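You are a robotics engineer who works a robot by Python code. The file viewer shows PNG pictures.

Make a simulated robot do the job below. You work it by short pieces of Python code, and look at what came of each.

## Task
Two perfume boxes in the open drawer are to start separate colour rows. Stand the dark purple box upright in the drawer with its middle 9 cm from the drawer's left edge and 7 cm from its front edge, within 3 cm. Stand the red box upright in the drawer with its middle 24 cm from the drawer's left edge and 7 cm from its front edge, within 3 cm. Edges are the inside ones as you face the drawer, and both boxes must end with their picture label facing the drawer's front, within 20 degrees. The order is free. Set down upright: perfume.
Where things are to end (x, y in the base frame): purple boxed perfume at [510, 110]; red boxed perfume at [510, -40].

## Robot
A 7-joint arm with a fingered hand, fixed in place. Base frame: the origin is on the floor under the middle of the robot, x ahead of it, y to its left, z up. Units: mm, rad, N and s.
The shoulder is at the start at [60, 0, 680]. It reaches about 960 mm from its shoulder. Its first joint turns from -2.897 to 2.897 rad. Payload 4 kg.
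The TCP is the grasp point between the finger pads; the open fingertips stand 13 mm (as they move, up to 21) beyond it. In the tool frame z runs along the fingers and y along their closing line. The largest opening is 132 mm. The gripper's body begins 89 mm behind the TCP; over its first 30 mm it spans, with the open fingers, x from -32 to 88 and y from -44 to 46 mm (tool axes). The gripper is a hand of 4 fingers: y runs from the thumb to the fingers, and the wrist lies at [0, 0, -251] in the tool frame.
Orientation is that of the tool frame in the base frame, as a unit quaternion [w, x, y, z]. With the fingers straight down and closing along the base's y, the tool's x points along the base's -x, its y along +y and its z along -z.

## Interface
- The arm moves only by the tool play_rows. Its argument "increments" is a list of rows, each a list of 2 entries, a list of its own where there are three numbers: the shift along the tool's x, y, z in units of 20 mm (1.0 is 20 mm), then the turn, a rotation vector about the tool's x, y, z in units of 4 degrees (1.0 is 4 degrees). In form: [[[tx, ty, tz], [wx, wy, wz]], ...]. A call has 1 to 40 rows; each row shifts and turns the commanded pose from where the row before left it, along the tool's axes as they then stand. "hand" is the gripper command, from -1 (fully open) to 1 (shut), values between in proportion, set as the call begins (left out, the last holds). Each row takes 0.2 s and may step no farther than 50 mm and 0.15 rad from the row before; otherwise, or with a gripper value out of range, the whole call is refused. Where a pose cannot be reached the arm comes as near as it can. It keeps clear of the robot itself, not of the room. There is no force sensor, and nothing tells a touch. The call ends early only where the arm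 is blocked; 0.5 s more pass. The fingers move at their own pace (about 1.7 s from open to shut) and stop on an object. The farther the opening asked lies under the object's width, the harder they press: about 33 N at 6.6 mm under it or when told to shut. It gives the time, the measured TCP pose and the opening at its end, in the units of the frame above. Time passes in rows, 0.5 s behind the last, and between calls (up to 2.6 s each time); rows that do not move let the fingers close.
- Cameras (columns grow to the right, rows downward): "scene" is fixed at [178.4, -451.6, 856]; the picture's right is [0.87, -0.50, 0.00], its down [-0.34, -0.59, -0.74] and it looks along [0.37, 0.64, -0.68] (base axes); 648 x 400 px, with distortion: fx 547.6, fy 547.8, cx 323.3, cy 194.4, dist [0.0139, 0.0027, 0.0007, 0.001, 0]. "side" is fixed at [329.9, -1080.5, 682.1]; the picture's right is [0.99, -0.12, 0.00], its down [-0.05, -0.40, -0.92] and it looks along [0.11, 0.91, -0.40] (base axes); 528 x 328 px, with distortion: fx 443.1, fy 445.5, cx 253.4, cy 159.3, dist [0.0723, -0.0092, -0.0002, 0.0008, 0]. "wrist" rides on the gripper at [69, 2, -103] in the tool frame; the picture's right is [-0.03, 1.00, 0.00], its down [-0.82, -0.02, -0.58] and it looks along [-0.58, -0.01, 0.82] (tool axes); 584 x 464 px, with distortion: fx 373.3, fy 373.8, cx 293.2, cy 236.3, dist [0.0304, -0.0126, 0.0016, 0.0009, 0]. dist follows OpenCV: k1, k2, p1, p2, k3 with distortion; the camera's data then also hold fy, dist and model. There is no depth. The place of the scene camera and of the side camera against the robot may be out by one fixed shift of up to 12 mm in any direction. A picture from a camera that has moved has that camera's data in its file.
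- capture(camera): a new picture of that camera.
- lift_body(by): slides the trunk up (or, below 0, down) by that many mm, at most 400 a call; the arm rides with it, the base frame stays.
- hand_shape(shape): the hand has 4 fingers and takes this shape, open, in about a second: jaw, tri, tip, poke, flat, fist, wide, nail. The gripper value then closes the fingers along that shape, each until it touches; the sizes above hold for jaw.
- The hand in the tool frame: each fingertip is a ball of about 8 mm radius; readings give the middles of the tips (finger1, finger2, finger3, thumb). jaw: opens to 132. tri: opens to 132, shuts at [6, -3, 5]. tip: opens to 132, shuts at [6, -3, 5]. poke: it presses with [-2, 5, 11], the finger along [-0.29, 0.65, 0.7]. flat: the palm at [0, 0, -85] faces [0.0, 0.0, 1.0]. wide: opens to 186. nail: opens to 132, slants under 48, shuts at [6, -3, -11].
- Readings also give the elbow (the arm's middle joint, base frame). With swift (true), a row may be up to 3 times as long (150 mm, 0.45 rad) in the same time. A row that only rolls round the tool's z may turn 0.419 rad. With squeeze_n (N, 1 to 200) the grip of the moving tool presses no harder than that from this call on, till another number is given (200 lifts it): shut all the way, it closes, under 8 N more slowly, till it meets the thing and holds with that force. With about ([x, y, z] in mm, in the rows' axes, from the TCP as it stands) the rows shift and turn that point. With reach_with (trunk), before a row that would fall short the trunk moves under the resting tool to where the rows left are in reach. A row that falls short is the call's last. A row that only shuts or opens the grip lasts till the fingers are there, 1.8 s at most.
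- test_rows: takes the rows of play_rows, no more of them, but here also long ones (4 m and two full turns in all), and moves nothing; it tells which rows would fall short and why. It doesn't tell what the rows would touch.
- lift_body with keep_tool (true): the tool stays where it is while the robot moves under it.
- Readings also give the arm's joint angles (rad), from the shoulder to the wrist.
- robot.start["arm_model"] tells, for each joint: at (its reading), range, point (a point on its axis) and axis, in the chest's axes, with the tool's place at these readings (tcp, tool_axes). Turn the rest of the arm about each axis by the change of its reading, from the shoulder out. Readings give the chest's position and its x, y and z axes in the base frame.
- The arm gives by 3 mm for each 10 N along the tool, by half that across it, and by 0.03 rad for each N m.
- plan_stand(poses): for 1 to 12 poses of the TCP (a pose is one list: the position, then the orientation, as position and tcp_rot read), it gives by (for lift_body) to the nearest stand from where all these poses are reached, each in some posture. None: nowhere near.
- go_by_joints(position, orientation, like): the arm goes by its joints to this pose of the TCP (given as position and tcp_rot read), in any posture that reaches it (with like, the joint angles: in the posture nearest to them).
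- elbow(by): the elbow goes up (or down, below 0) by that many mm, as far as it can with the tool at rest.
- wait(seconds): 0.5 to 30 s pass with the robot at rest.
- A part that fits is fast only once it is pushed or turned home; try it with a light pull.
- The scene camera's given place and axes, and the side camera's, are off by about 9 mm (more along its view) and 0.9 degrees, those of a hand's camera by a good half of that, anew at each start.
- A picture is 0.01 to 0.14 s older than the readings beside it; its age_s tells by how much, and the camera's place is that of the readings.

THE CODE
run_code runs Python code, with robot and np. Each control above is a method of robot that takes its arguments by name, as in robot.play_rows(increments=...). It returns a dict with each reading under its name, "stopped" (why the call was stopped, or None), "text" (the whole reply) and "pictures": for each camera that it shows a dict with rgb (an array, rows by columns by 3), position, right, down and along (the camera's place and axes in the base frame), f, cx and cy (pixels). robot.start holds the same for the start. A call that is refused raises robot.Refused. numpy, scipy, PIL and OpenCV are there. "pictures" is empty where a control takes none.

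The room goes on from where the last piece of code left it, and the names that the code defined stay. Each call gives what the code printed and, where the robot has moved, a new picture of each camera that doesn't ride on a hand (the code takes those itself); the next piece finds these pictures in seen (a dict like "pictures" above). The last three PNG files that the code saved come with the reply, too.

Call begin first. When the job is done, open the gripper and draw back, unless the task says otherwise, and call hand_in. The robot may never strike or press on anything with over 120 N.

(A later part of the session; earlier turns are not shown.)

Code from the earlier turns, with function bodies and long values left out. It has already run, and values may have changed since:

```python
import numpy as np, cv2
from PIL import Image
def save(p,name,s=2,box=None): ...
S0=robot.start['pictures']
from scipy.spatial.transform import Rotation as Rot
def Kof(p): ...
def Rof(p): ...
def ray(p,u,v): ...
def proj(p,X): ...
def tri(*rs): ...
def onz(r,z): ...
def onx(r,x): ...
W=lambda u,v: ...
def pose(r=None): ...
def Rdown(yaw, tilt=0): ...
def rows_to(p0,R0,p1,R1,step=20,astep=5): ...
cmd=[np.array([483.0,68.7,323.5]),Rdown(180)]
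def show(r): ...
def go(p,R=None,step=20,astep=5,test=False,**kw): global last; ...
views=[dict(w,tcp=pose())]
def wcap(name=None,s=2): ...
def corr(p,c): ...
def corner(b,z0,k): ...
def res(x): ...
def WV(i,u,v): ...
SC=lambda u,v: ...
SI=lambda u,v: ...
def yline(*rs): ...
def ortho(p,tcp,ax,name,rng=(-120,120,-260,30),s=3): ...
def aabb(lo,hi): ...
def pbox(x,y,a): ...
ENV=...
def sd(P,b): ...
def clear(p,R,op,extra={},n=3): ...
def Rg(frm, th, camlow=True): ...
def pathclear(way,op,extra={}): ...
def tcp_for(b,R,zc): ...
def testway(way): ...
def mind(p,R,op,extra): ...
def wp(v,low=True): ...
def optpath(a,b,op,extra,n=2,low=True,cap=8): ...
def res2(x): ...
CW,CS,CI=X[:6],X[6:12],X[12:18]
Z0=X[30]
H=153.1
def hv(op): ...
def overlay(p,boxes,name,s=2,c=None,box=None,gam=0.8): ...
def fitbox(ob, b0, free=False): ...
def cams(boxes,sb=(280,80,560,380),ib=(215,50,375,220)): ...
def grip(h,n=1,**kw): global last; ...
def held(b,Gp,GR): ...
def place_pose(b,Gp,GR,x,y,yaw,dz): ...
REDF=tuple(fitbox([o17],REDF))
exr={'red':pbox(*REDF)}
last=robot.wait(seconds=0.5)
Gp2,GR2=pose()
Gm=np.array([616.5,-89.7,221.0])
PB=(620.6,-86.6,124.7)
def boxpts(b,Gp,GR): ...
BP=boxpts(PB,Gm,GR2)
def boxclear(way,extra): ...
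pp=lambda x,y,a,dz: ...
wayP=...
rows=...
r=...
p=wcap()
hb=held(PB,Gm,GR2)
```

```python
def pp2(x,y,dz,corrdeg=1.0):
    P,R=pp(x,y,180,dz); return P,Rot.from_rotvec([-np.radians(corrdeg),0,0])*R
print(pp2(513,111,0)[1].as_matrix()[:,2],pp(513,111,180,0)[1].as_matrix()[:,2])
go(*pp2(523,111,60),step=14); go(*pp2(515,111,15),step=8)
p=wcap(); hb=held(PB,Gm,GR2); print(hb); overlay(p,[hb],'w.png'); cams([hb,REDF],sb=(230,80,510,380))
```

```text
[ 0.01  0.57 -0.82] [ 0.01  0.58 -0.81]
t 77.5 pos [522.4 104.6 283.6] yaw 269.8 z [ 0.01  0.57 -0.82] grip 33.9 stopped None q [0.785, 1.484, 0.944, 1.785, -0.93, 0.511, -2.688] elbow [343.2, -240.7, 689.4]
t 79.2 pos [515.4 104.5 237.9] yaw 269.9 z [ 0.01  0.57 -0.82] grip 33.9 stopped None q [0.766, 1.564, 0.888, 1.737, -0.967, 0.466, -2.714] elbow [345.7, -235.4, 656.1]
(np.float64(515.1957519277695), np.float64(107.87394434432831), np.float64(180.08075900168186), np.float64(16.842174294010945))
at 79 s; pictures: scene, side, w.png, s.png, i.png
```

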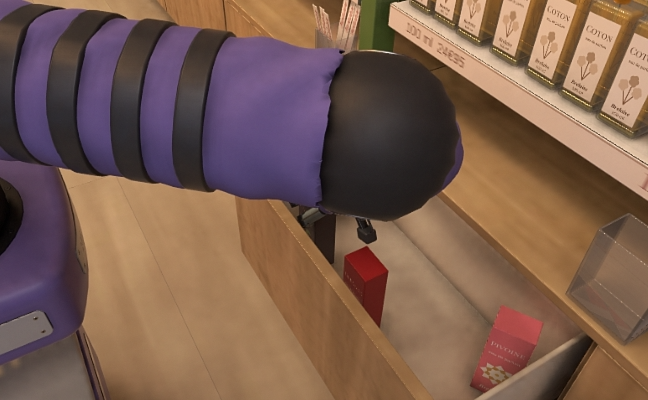

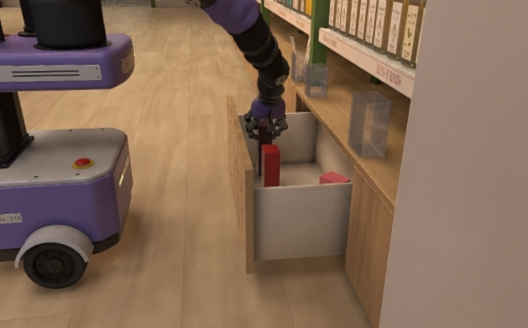

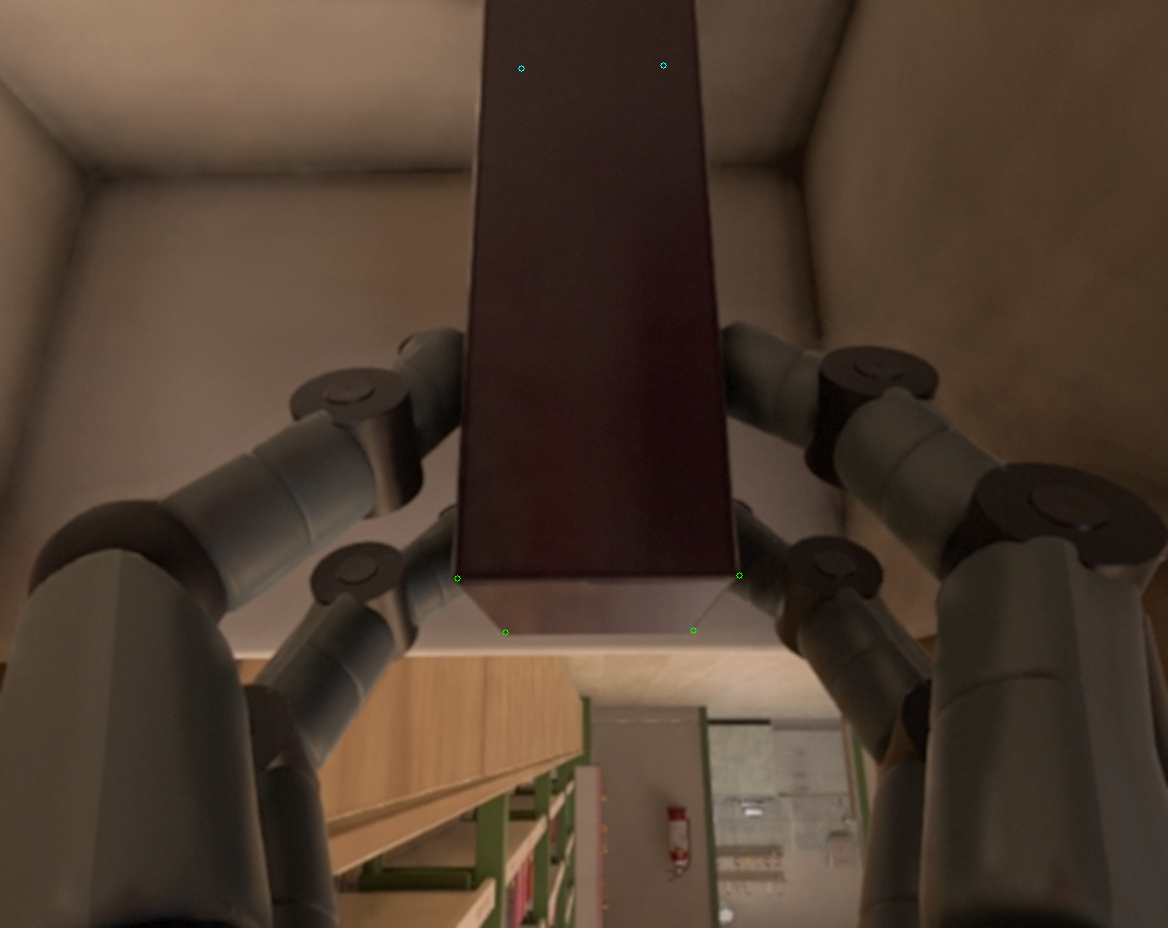

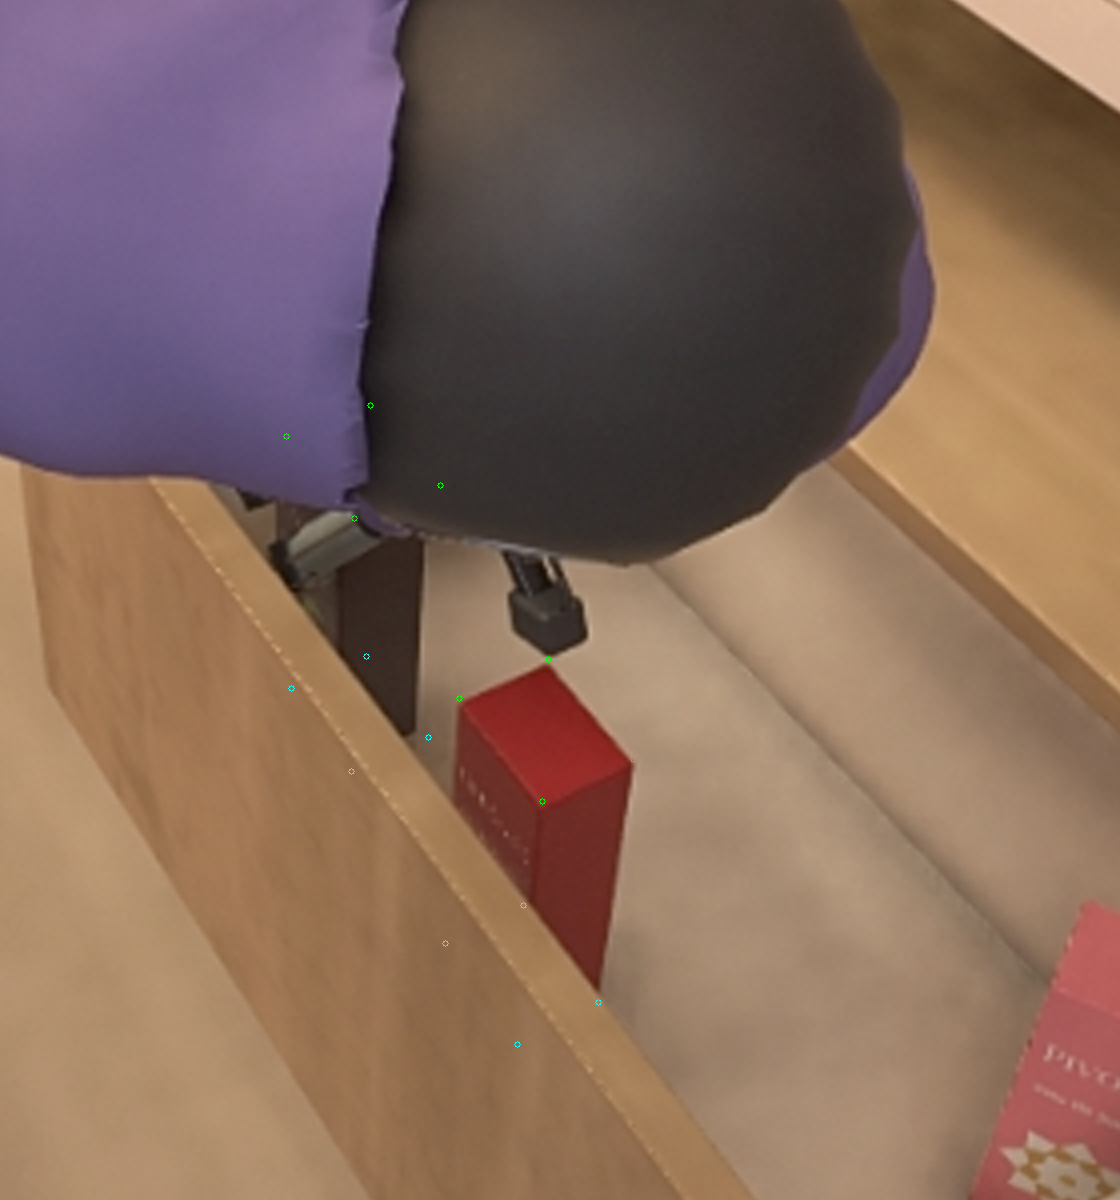

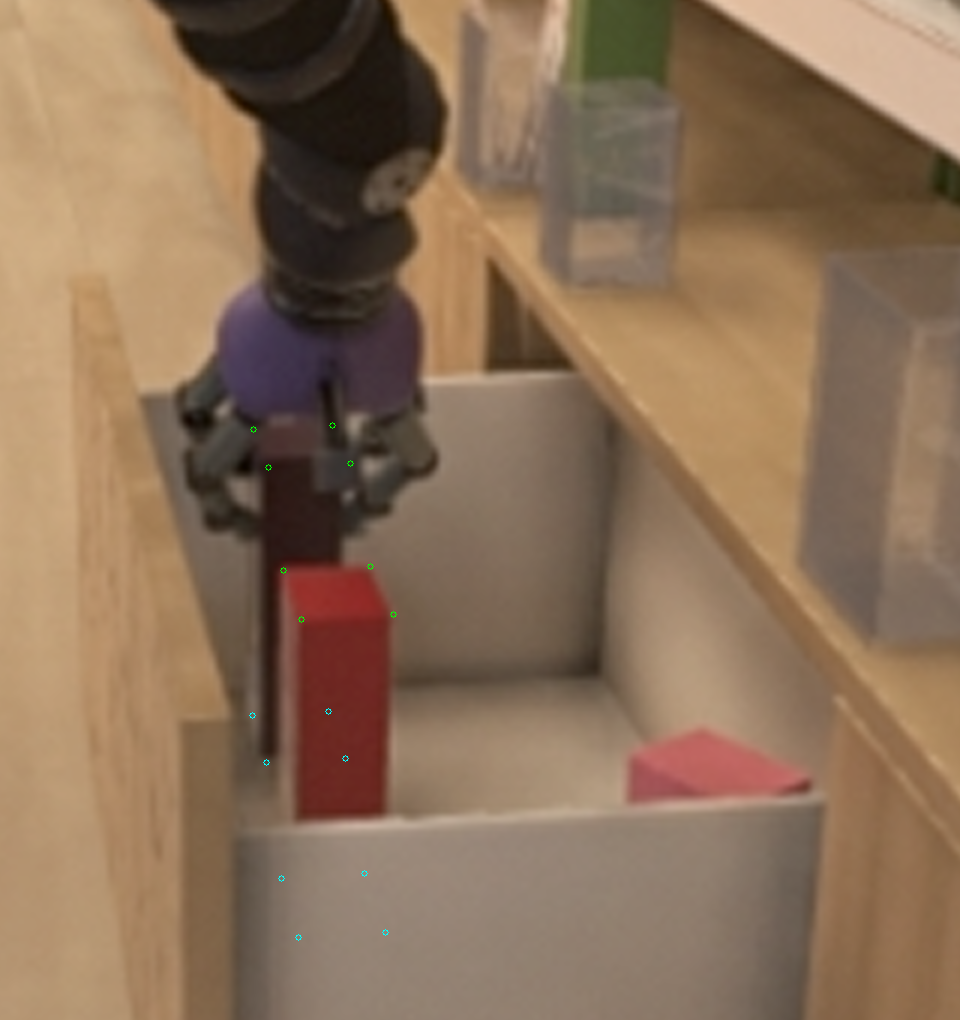

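```python
def shift(a,b,box):
    A=cv2.cvtColor(a['rgb'][box[1]:box[3],box[0]:box[2]],cv2.COLOR_RGB2GRAY).astype(np.float32)
    B=cv2.cvtColor(b['rgb'][box[1]:box[3],box[0]:box[2]],cv2.COLOR_RGB2GRAY).astype(np.float32)
    return A,B
def edge_v(p,u0,u1,v0,v1):
    a=p['rgb'][v0:v1,u0:u1].astype(float).mean((1,2)); d=np.abs(np.diff(a)); i=d.argmax(); lo=max(i-2,0); w_=d[lo:i+3]
    return round(v0+(w_*np.arange(lo,lo+len(w_))).sum()/w_.sum()+.5,2)
print('start',edge_v(p,200,340,321,360),edge_v(p,260,330,280,298))
for dz in(6,2,0,-2):
    go(*pp2(515,111,dz),step=3); p=wcap()
    print(dz,'wall edge',edge_v(p,230,340,321,360),'box edge',edge_v(p,260,330,280,298))
hb=held(PB,Gm,GR2); print(hb); overlay(p,[hb],'w.png'); cams([hb[:3],REDF],sb=(230,80,510,380))
```

```text
start 327.06 289.0
t 80.1 pos [515.9 105.2 230.1] yaw 269.8 z [ 0.01  0.57 -0.82] grip 33.9 stopped None q [0.763, 1.583, 0.883, 1.717, -0.97, 0.466, -2.726] elbow [348.5, -232.9, 647.2]
6 wall edge 343.39 box edge 289.0
t 80.8 pos [516.2 105.4 226.3] yaw 269.8 z [ 0.01  0.57 -0.82] grip 33.9 stopped None q [0.761, 1.592, 0.88, 1.71, -0.972, 0.464, -2.73] elbow [346.0, -228.8, 645.5]
2 wall edge 350.53 box edge 289.03
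t 81.4 pos [516.9 106.4 223.6] yaw 269.8 z [ 0.01  0.57 -0.82] grip 33.9 stopped None q [0.761, 1.595, 0.878, 1.707, -0.974, 0.463, -2.731] elbow [347.5, -231.6, 644.7]
0 wall edge 354.14 box edge 289.02
t 81.9 pos [516.2 104.6 221.9] yaw 269.8 z [ 0.01  0.57 -0.82] grip 33.9 stopped None q [0.759, 1.599, 0.878, 1.705, -0.974, 0.463, -2.733] elbow [348.2, -234.3, 640.5]
-2 wall edge 356.29 box edge 289.04
(np.float64(515.8197897868257), np.float64(108.14907083434818), np.float64(180.10655922549861), np.float64(0.8472453614281363))
at 82 s; pictures: scene, side, w.png, s.png, i.png
```

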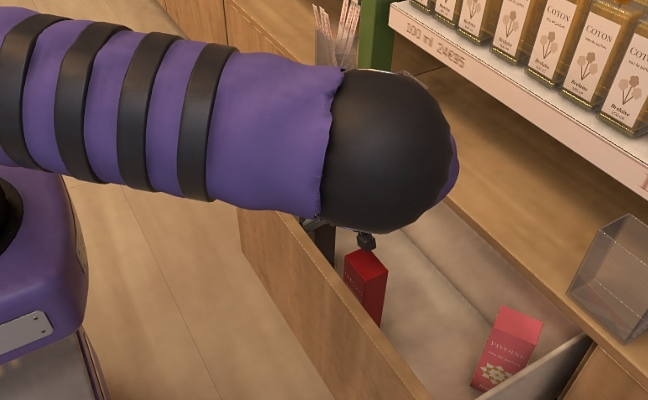

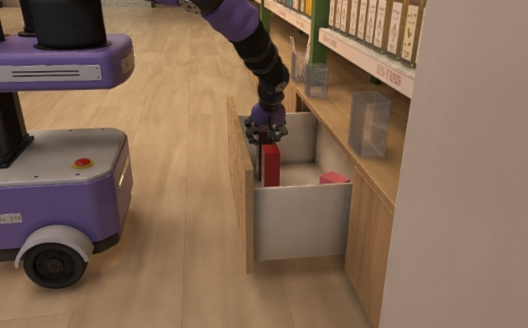

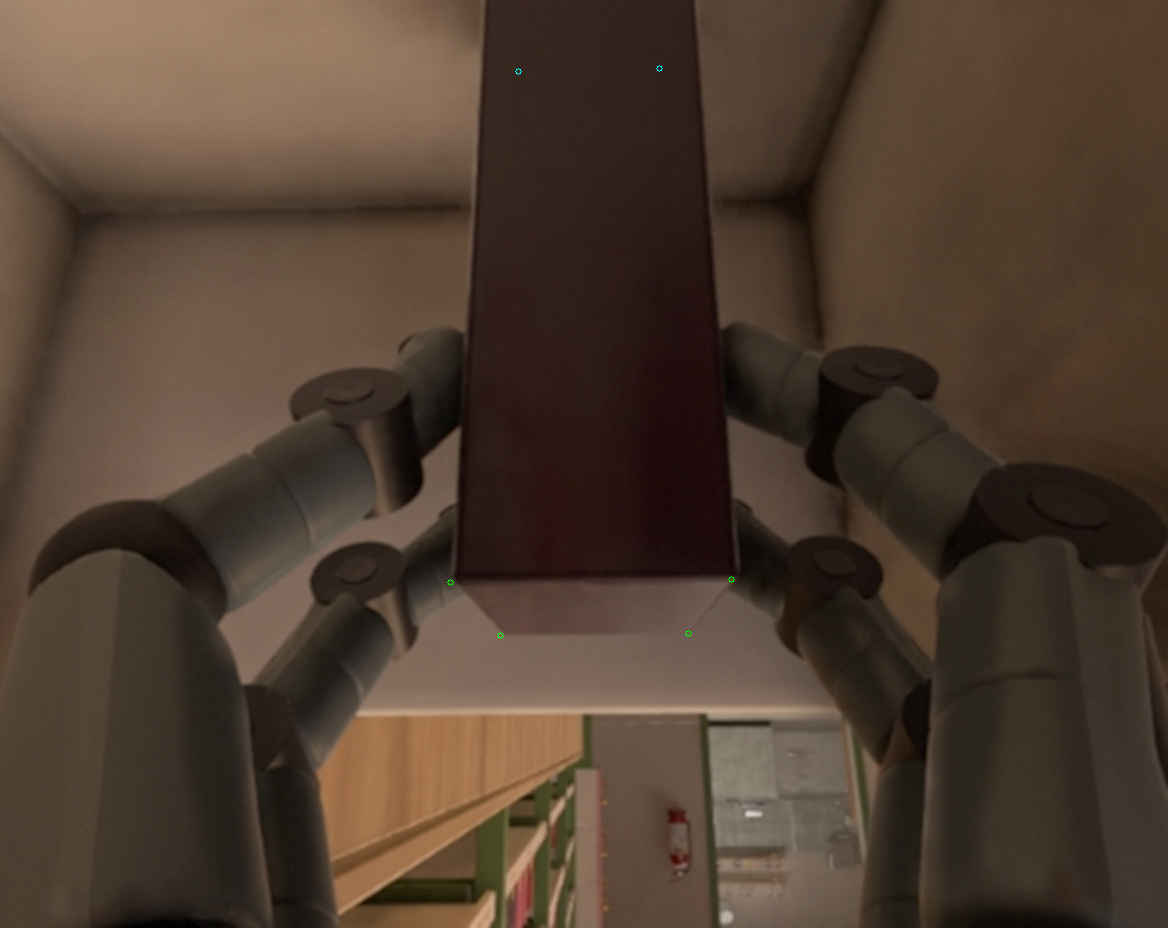

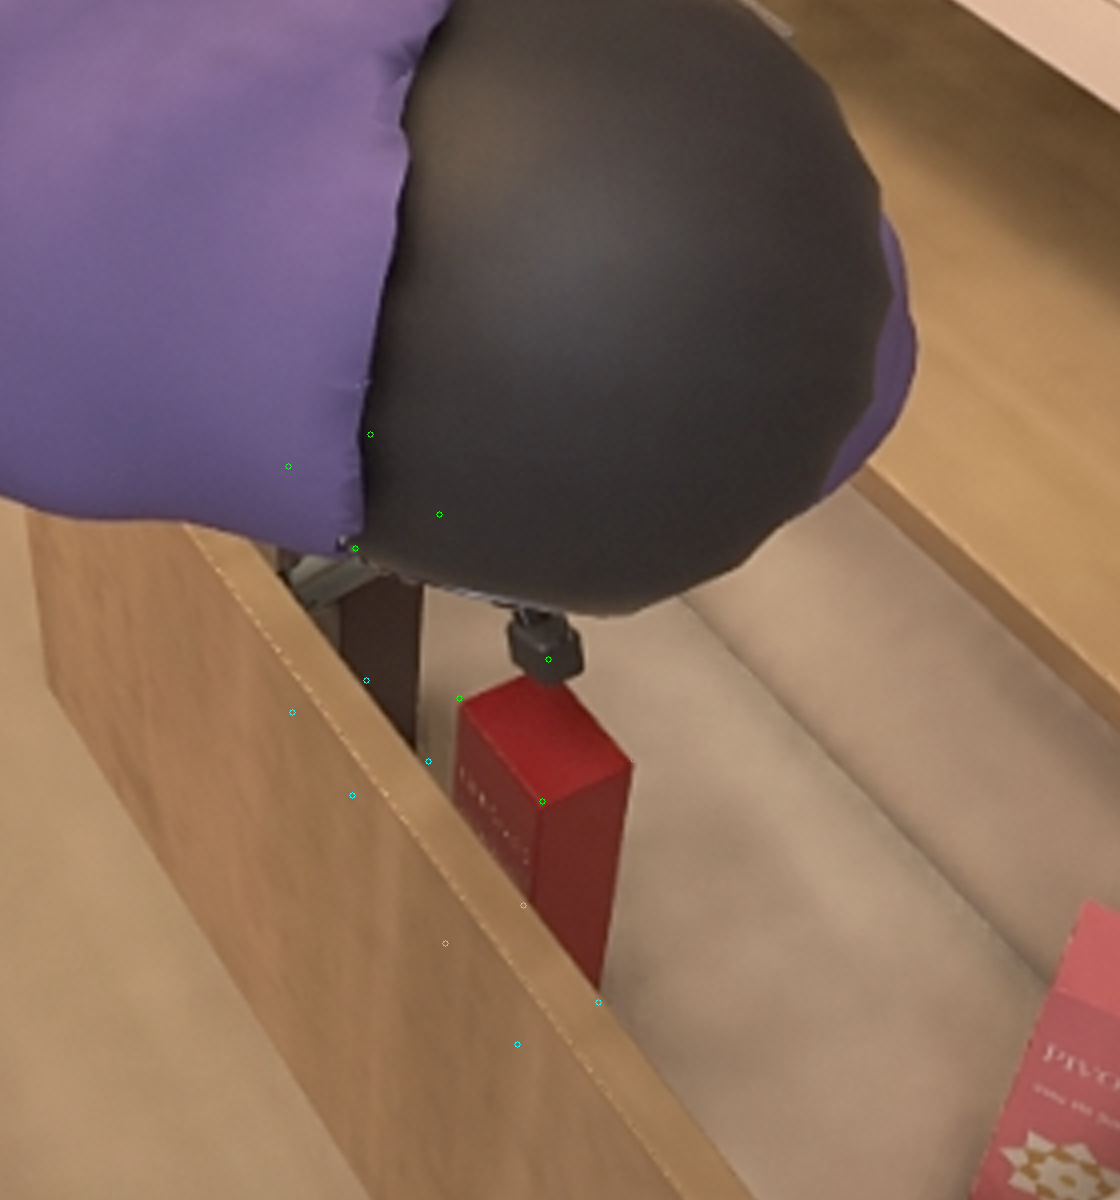

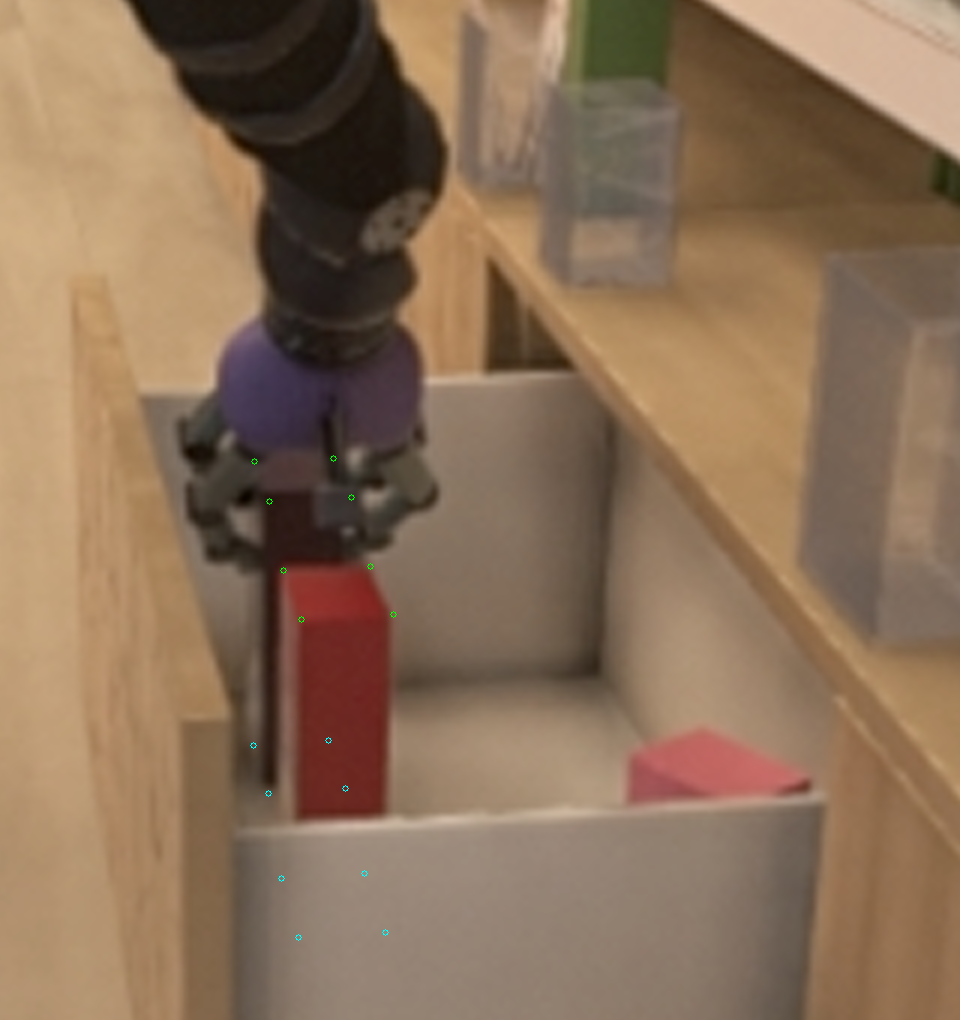

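```python
prev=edge_v(p,230,340,321,380)
for dz in(-3.5,-5):
    go(*pp2(515,111,dz),step=3); p=wcap(); e=edge_v(p,230,340,321,380)
    print(dz,'wall edge',e,'box edge',edge_v(p,260,330,280,298))
    if e-prev<1.5: break
    prev=e
```

```text
t 82.5 pos [515.8 105.9 221.8] yaw 269.9 z [ 0.01  0.57 -0.82] grip 33.9 stopped None q [0.757, 1.602, 0.876, 1.7, -0.976, 0.463, -2.735] elbow [347.6, -231.2, 639.4]
-3.5 wall edge 359.13 box edge 288.97
t 82.8 pos [515.6 105.2 220.6] yaw 270.1 z [ 0.01  0.57 -0.82] grip 33.9 stopped None q [0.759, 1.604, 0.876, 1.7, -0.976, 0.463, -2.738] elbow [348.3, -231.7, 636.5]
-5 wall edge 359.45 box edge 289.62
at 83 s; pictures: scene, side
```

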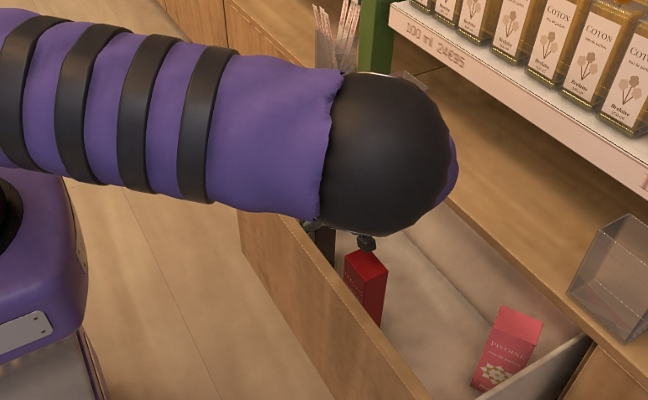

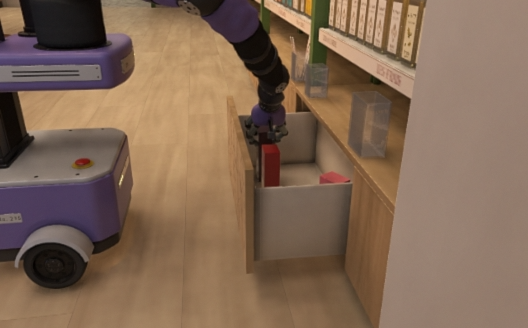

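```python
grip(hv(44),2); grip(hv(53),2)
PURF=(514,109,180)
p=wcap(); overlay(p,[PURF],'w.png')
```

```text
t 84.2 pos [515.6 106.2 218.7] yaw 269.9 z [ 0.    0.57 -0.82] grip 42.5 stopped None q [0.759, 1.606, 0.874, 1.7, -0.977, 0.461, -2.737] elbow [346.6, -232.1, 636.6]
[[17.7, 30.1, 6.4], [-18.8, 30.7, 5.4], [-18.4, -28.5, 5.2], [18.5, -30.4, 6.0]]
t 85.0 pos [515.7 106.2 218.7] yaw 269.9 z [ 0.01  0.57 -0.82] grip 51.8 stopped None q [0.759, 1.606, 0.874, 1.7, -0.977, 0.461, -2.737] elbow [346.6, -232.1, 636.6]
[[17.8, 33.7, 6.2], [-17.5, 34.4, 5.6], [-17.5, -33.5, 5.0], [19.1, -33.8, 5.6]]
at 85 s; pictures: scene, side, w.png
```

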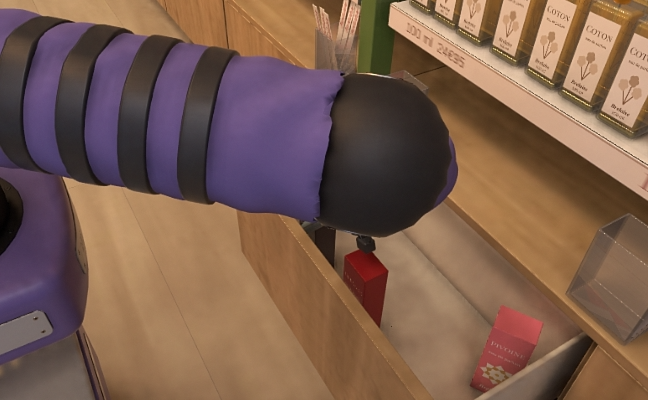

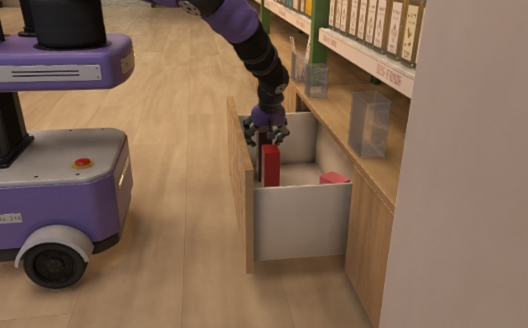

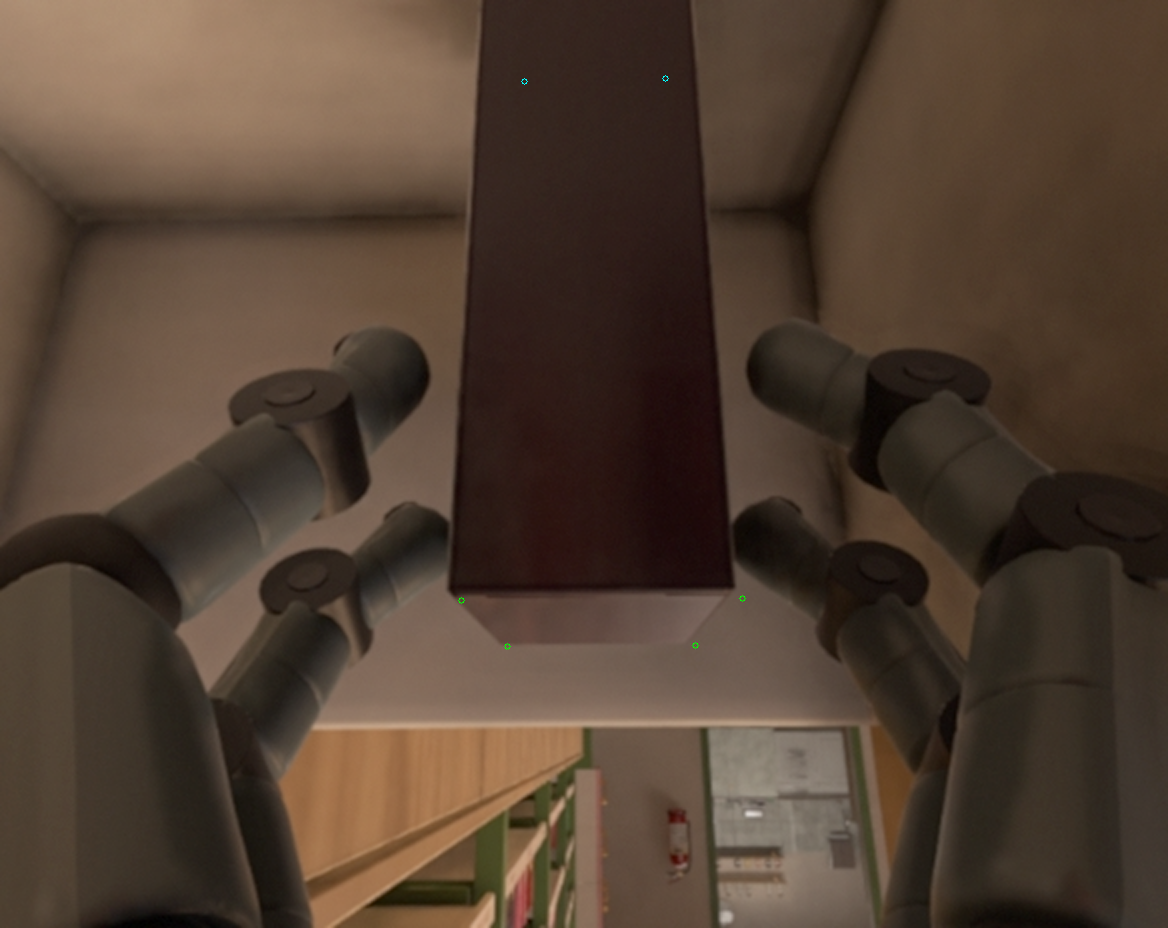

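```python
P,R=cmd[0].copy(),cmd[1]
way=[(P+[0,-10,50],R),(P+[10,-20,110],R),(np.array([520,60,400]),Rg(235,15)),(np.array([500,35,400]),Rdown(180))]
pathclear([(P,R)]+way,53,{'red':pbox(*REDF),'pur':pbox(515,109,180)})
testway([(P,R)]+way)
go(*way[0],step=8); go(*way[1],step=15); go(*way[2]); go(*way[3],hand=-1)
last=robot.wait(seconds=1)
p=wcap(); overlay(p,[PURF,REDF],'w.png'); print(len(views)-1); cams([PURF,REDF],sb=(230,100,560,400))
```

```text
[515.  96. 266.] [(7, 'pur', 'finger', 0.0), (8, 'frontin', 'finger', 0.0), (11, 'red', 'cam', 0.0), (18, 'front', 'finger', 0.0)]
[525.  86. 326.] [(8, 'pur', 'finger', 0.0), (14, 'frontin', 'finger', 0.0), (18, 'front', 'finger', 0.0), (37, 'counter', 'finger', 0.86)]
[520  60 400] [(36, 'front', 'finger', 0.0), (38, 'clear', 'finger', 0.0), (38, 'counter', 'finger', 0.0), (56, 'frontin', 'finger', 0.0)]
[500  35 400] [(59, 'clear', 'finger', 0.0), (81, 'front', 'finger', 0.0), (82, 'counter', 'finger', 0.0), (102, 'shelf', 'finger', 0.0)]
every row is in reach
fingertips at the last pose, as now bent (base frame): [[482.0, 67.0, 396.0], [518.0, 67.0, 397.0], [519.0, -1.0, 397.0], [482.0, -1.0, 396.0]]
t 86.8 pos [514.3  95.6 269.5] yaw 269.9 z [ 0.01  0.57 -0.82] grip 52.3 stopped None q [0.806, 1.506, 0.922, 1.787, -0.942, 0.497, -2.712] elbow [333.4, -245.2, 678.6]
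t 88.3 pos [524.   84.7 329.5] yaw 269.9 z [ 0.01  0.57 -0.82] grip 52.3 stopped None q [0.859, 1.41, 1.011, 1.831, -0.878, 0.585, -2.709] elbow [328.0, -257.7, 714.6]
t 90.4 pos [519.9  59.2 403.9] yaw 235.2 z [ 0.15  0.22 -0.96] grip 52.3 stopped None q [0.515, 0.81, 0.656, 2.068, -0.792, 0.325, -1.848] elbow [322.5, -123.3, 906.7]
t 93.4 pos [501.1  31.6 402.8] yaw 180.2 z [ 0.    0.01 -1.  ] grip 131.2 stopped None q [0.199, 0.719, 0.335, 2.005, -0.468, 0.485, -1.098] elbow [327.1, -41.9, 929.0]
34
at 94 s; pictures: scene, side, w.png, s.png, i.png
```

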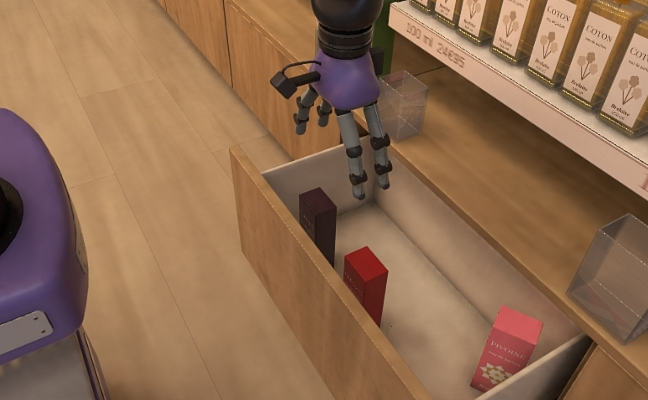

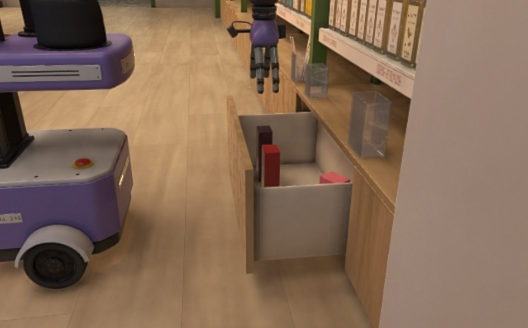

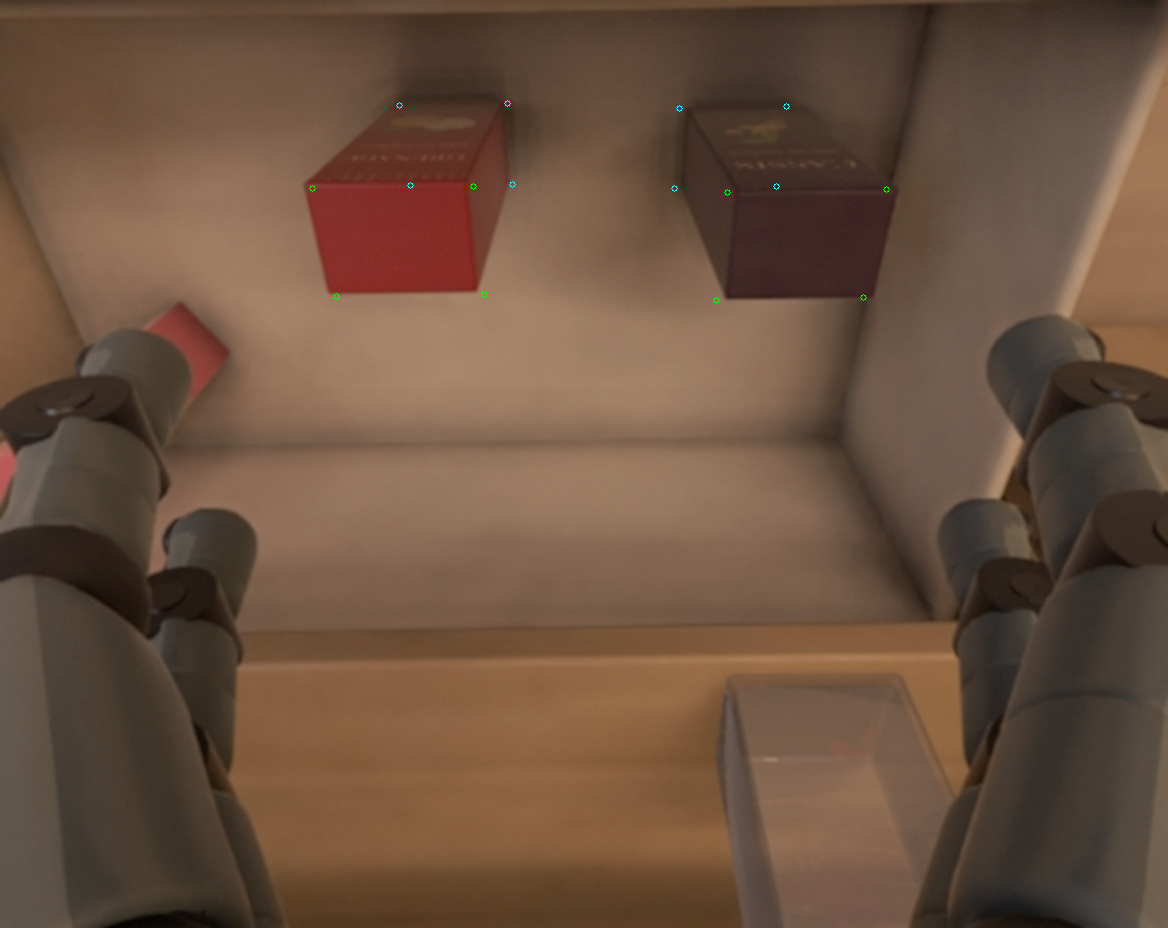

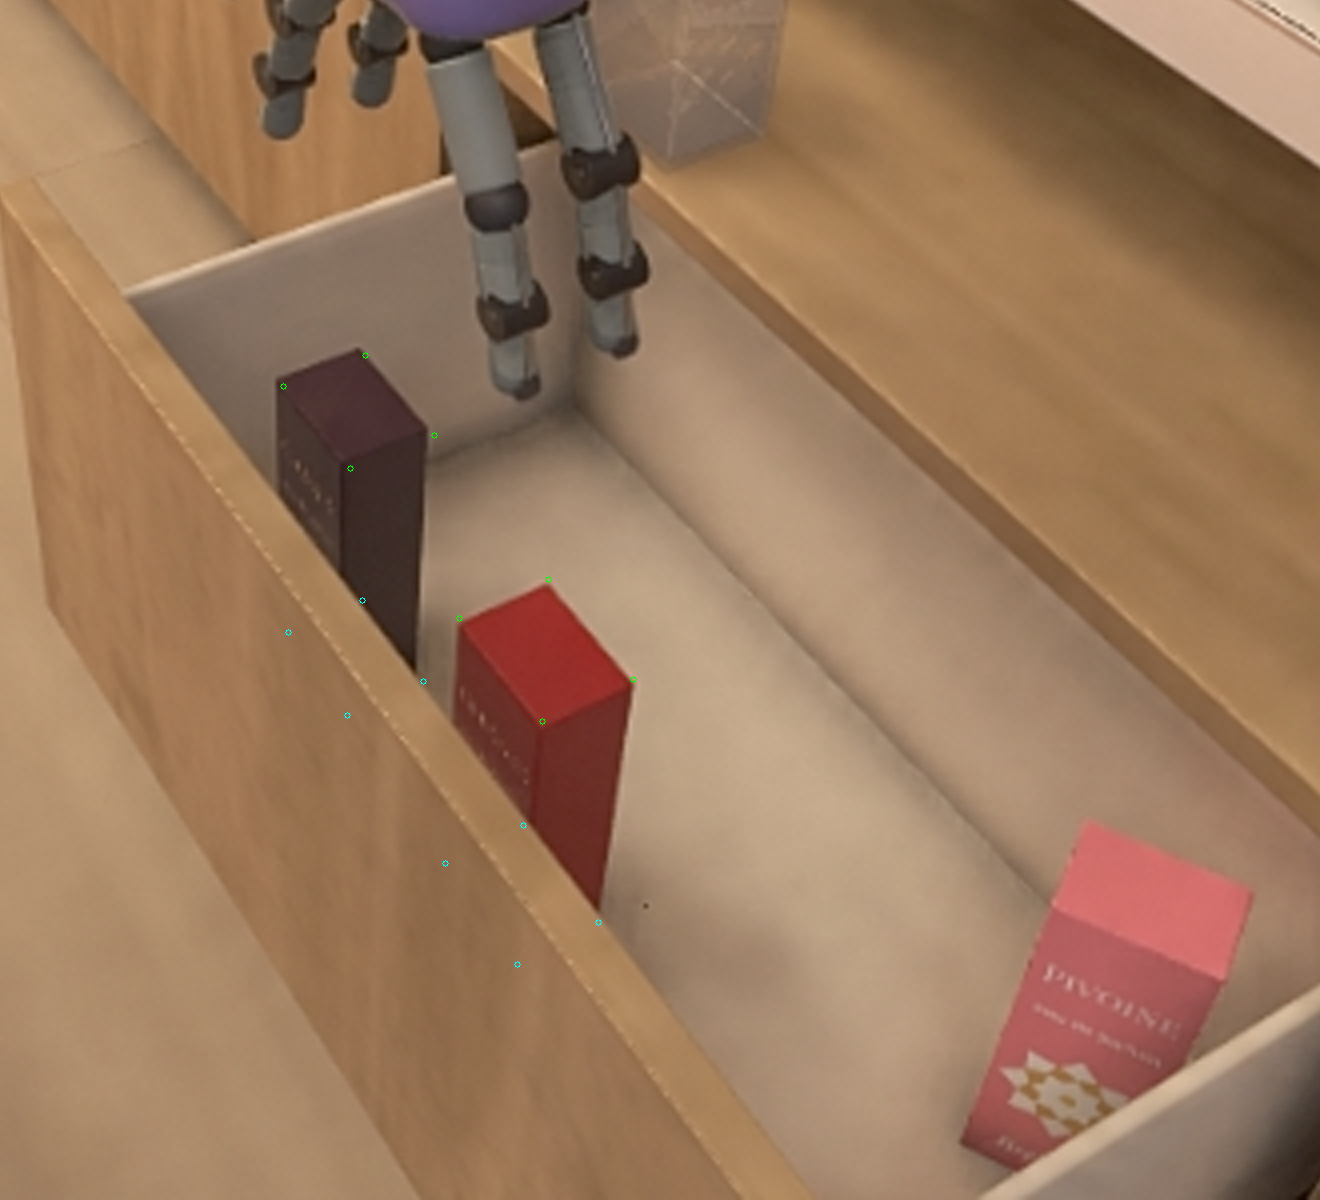

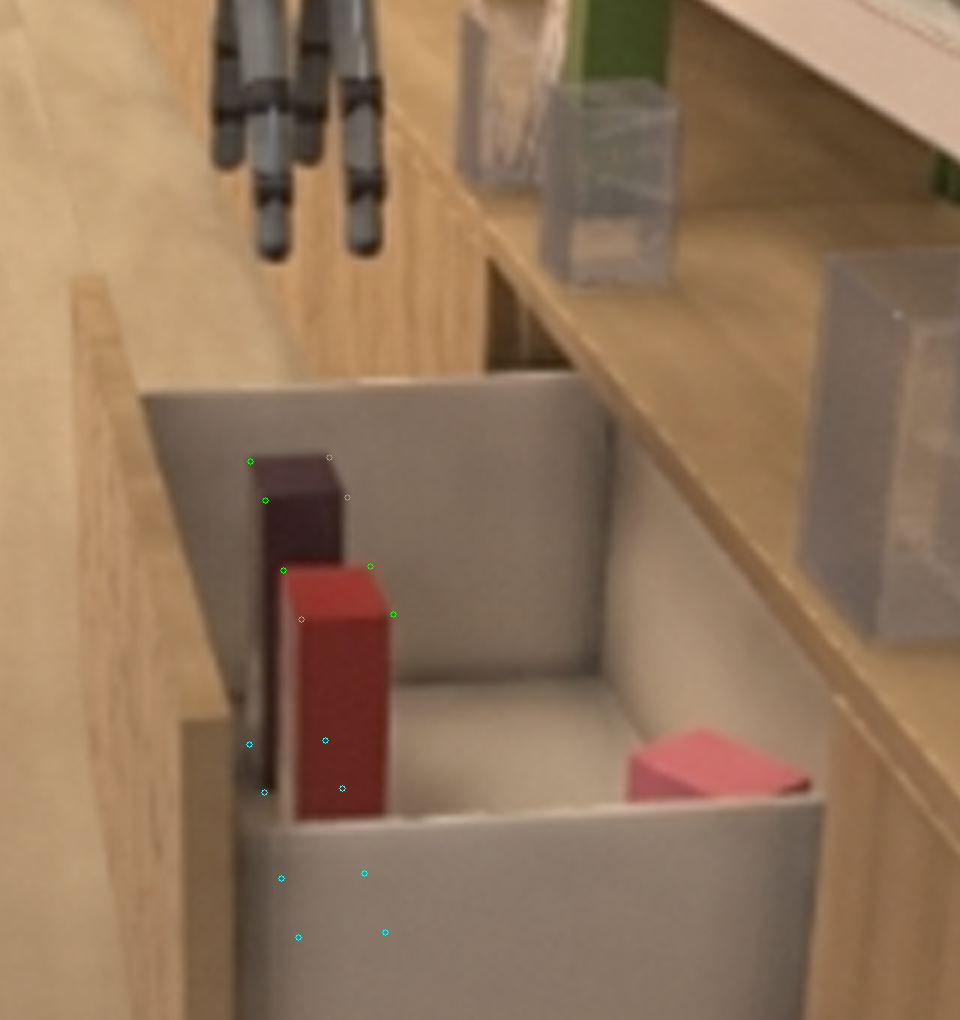

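```python
q=corr(views[34],CW)
REDF=tuple(fitbox([(q,2,(0,0),{'TF+':(305,184),'TF-':(467,181),'TB-':(478,290),'TB+':(329,293),'LF+':(394,102),'LF-':(502,99)})],REDF))
PURF=tuple(fitbox([(q,2,(0,0),{'TF+':(736,191),'TF-':(896,188),'TB-':(874,296),'TB+':(726,298),'LF+':(687,108)})],PURF))
print('left wall',onz(WV(34,932,10),Z0),onz(WV(34,842,436),Z0))
go([470,35,470]); last=robot.wait(seconds=5); show(last)
p=wcap(); overlay(p,[PURF,REDF],'w.png'); cams([PURF,REDF],sb=(230,100,560,400))
s_=robot.capture(camera='scene')['pictures']['scene']['rgb']
Image.fromarray(np.clip(np.abs(s_.astype(int)-S0['scene']['rgb'])*4,0,255).astype(np.uint8)).resize((1296,800)).save('i.png')
```

```text
fit [509.15 -35.51 180.36] rms px 0.27
fit [513.61 112.62 180.25] rms px 0.41
left wall [454.1 199.6  91.4] [695.6 203.3  91.4]
t 95.7 pos [468.8  33.3 474.4] yaw 180.2 z [ 0.    0.01 -1.  ] grip 131.2 stopped None q [0.284, 0.515, 0.44, 2.11, -0.377, 0.583, -1.152] elbow [269.7, -44.9, 981.6]
t 100.7 pos [469.   33.1 474.5] yaw 180.2 z [ 0.    0.01 -1.  ] grip 131.2 stopped None q [0.284, 0.517, 0.44, 2.108, -0.377, 0.585, -1.155] elbow [269.7, -44.9, 981.6]
at 101 s; pictures: scene, side, w.png, s.png, i.png
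```

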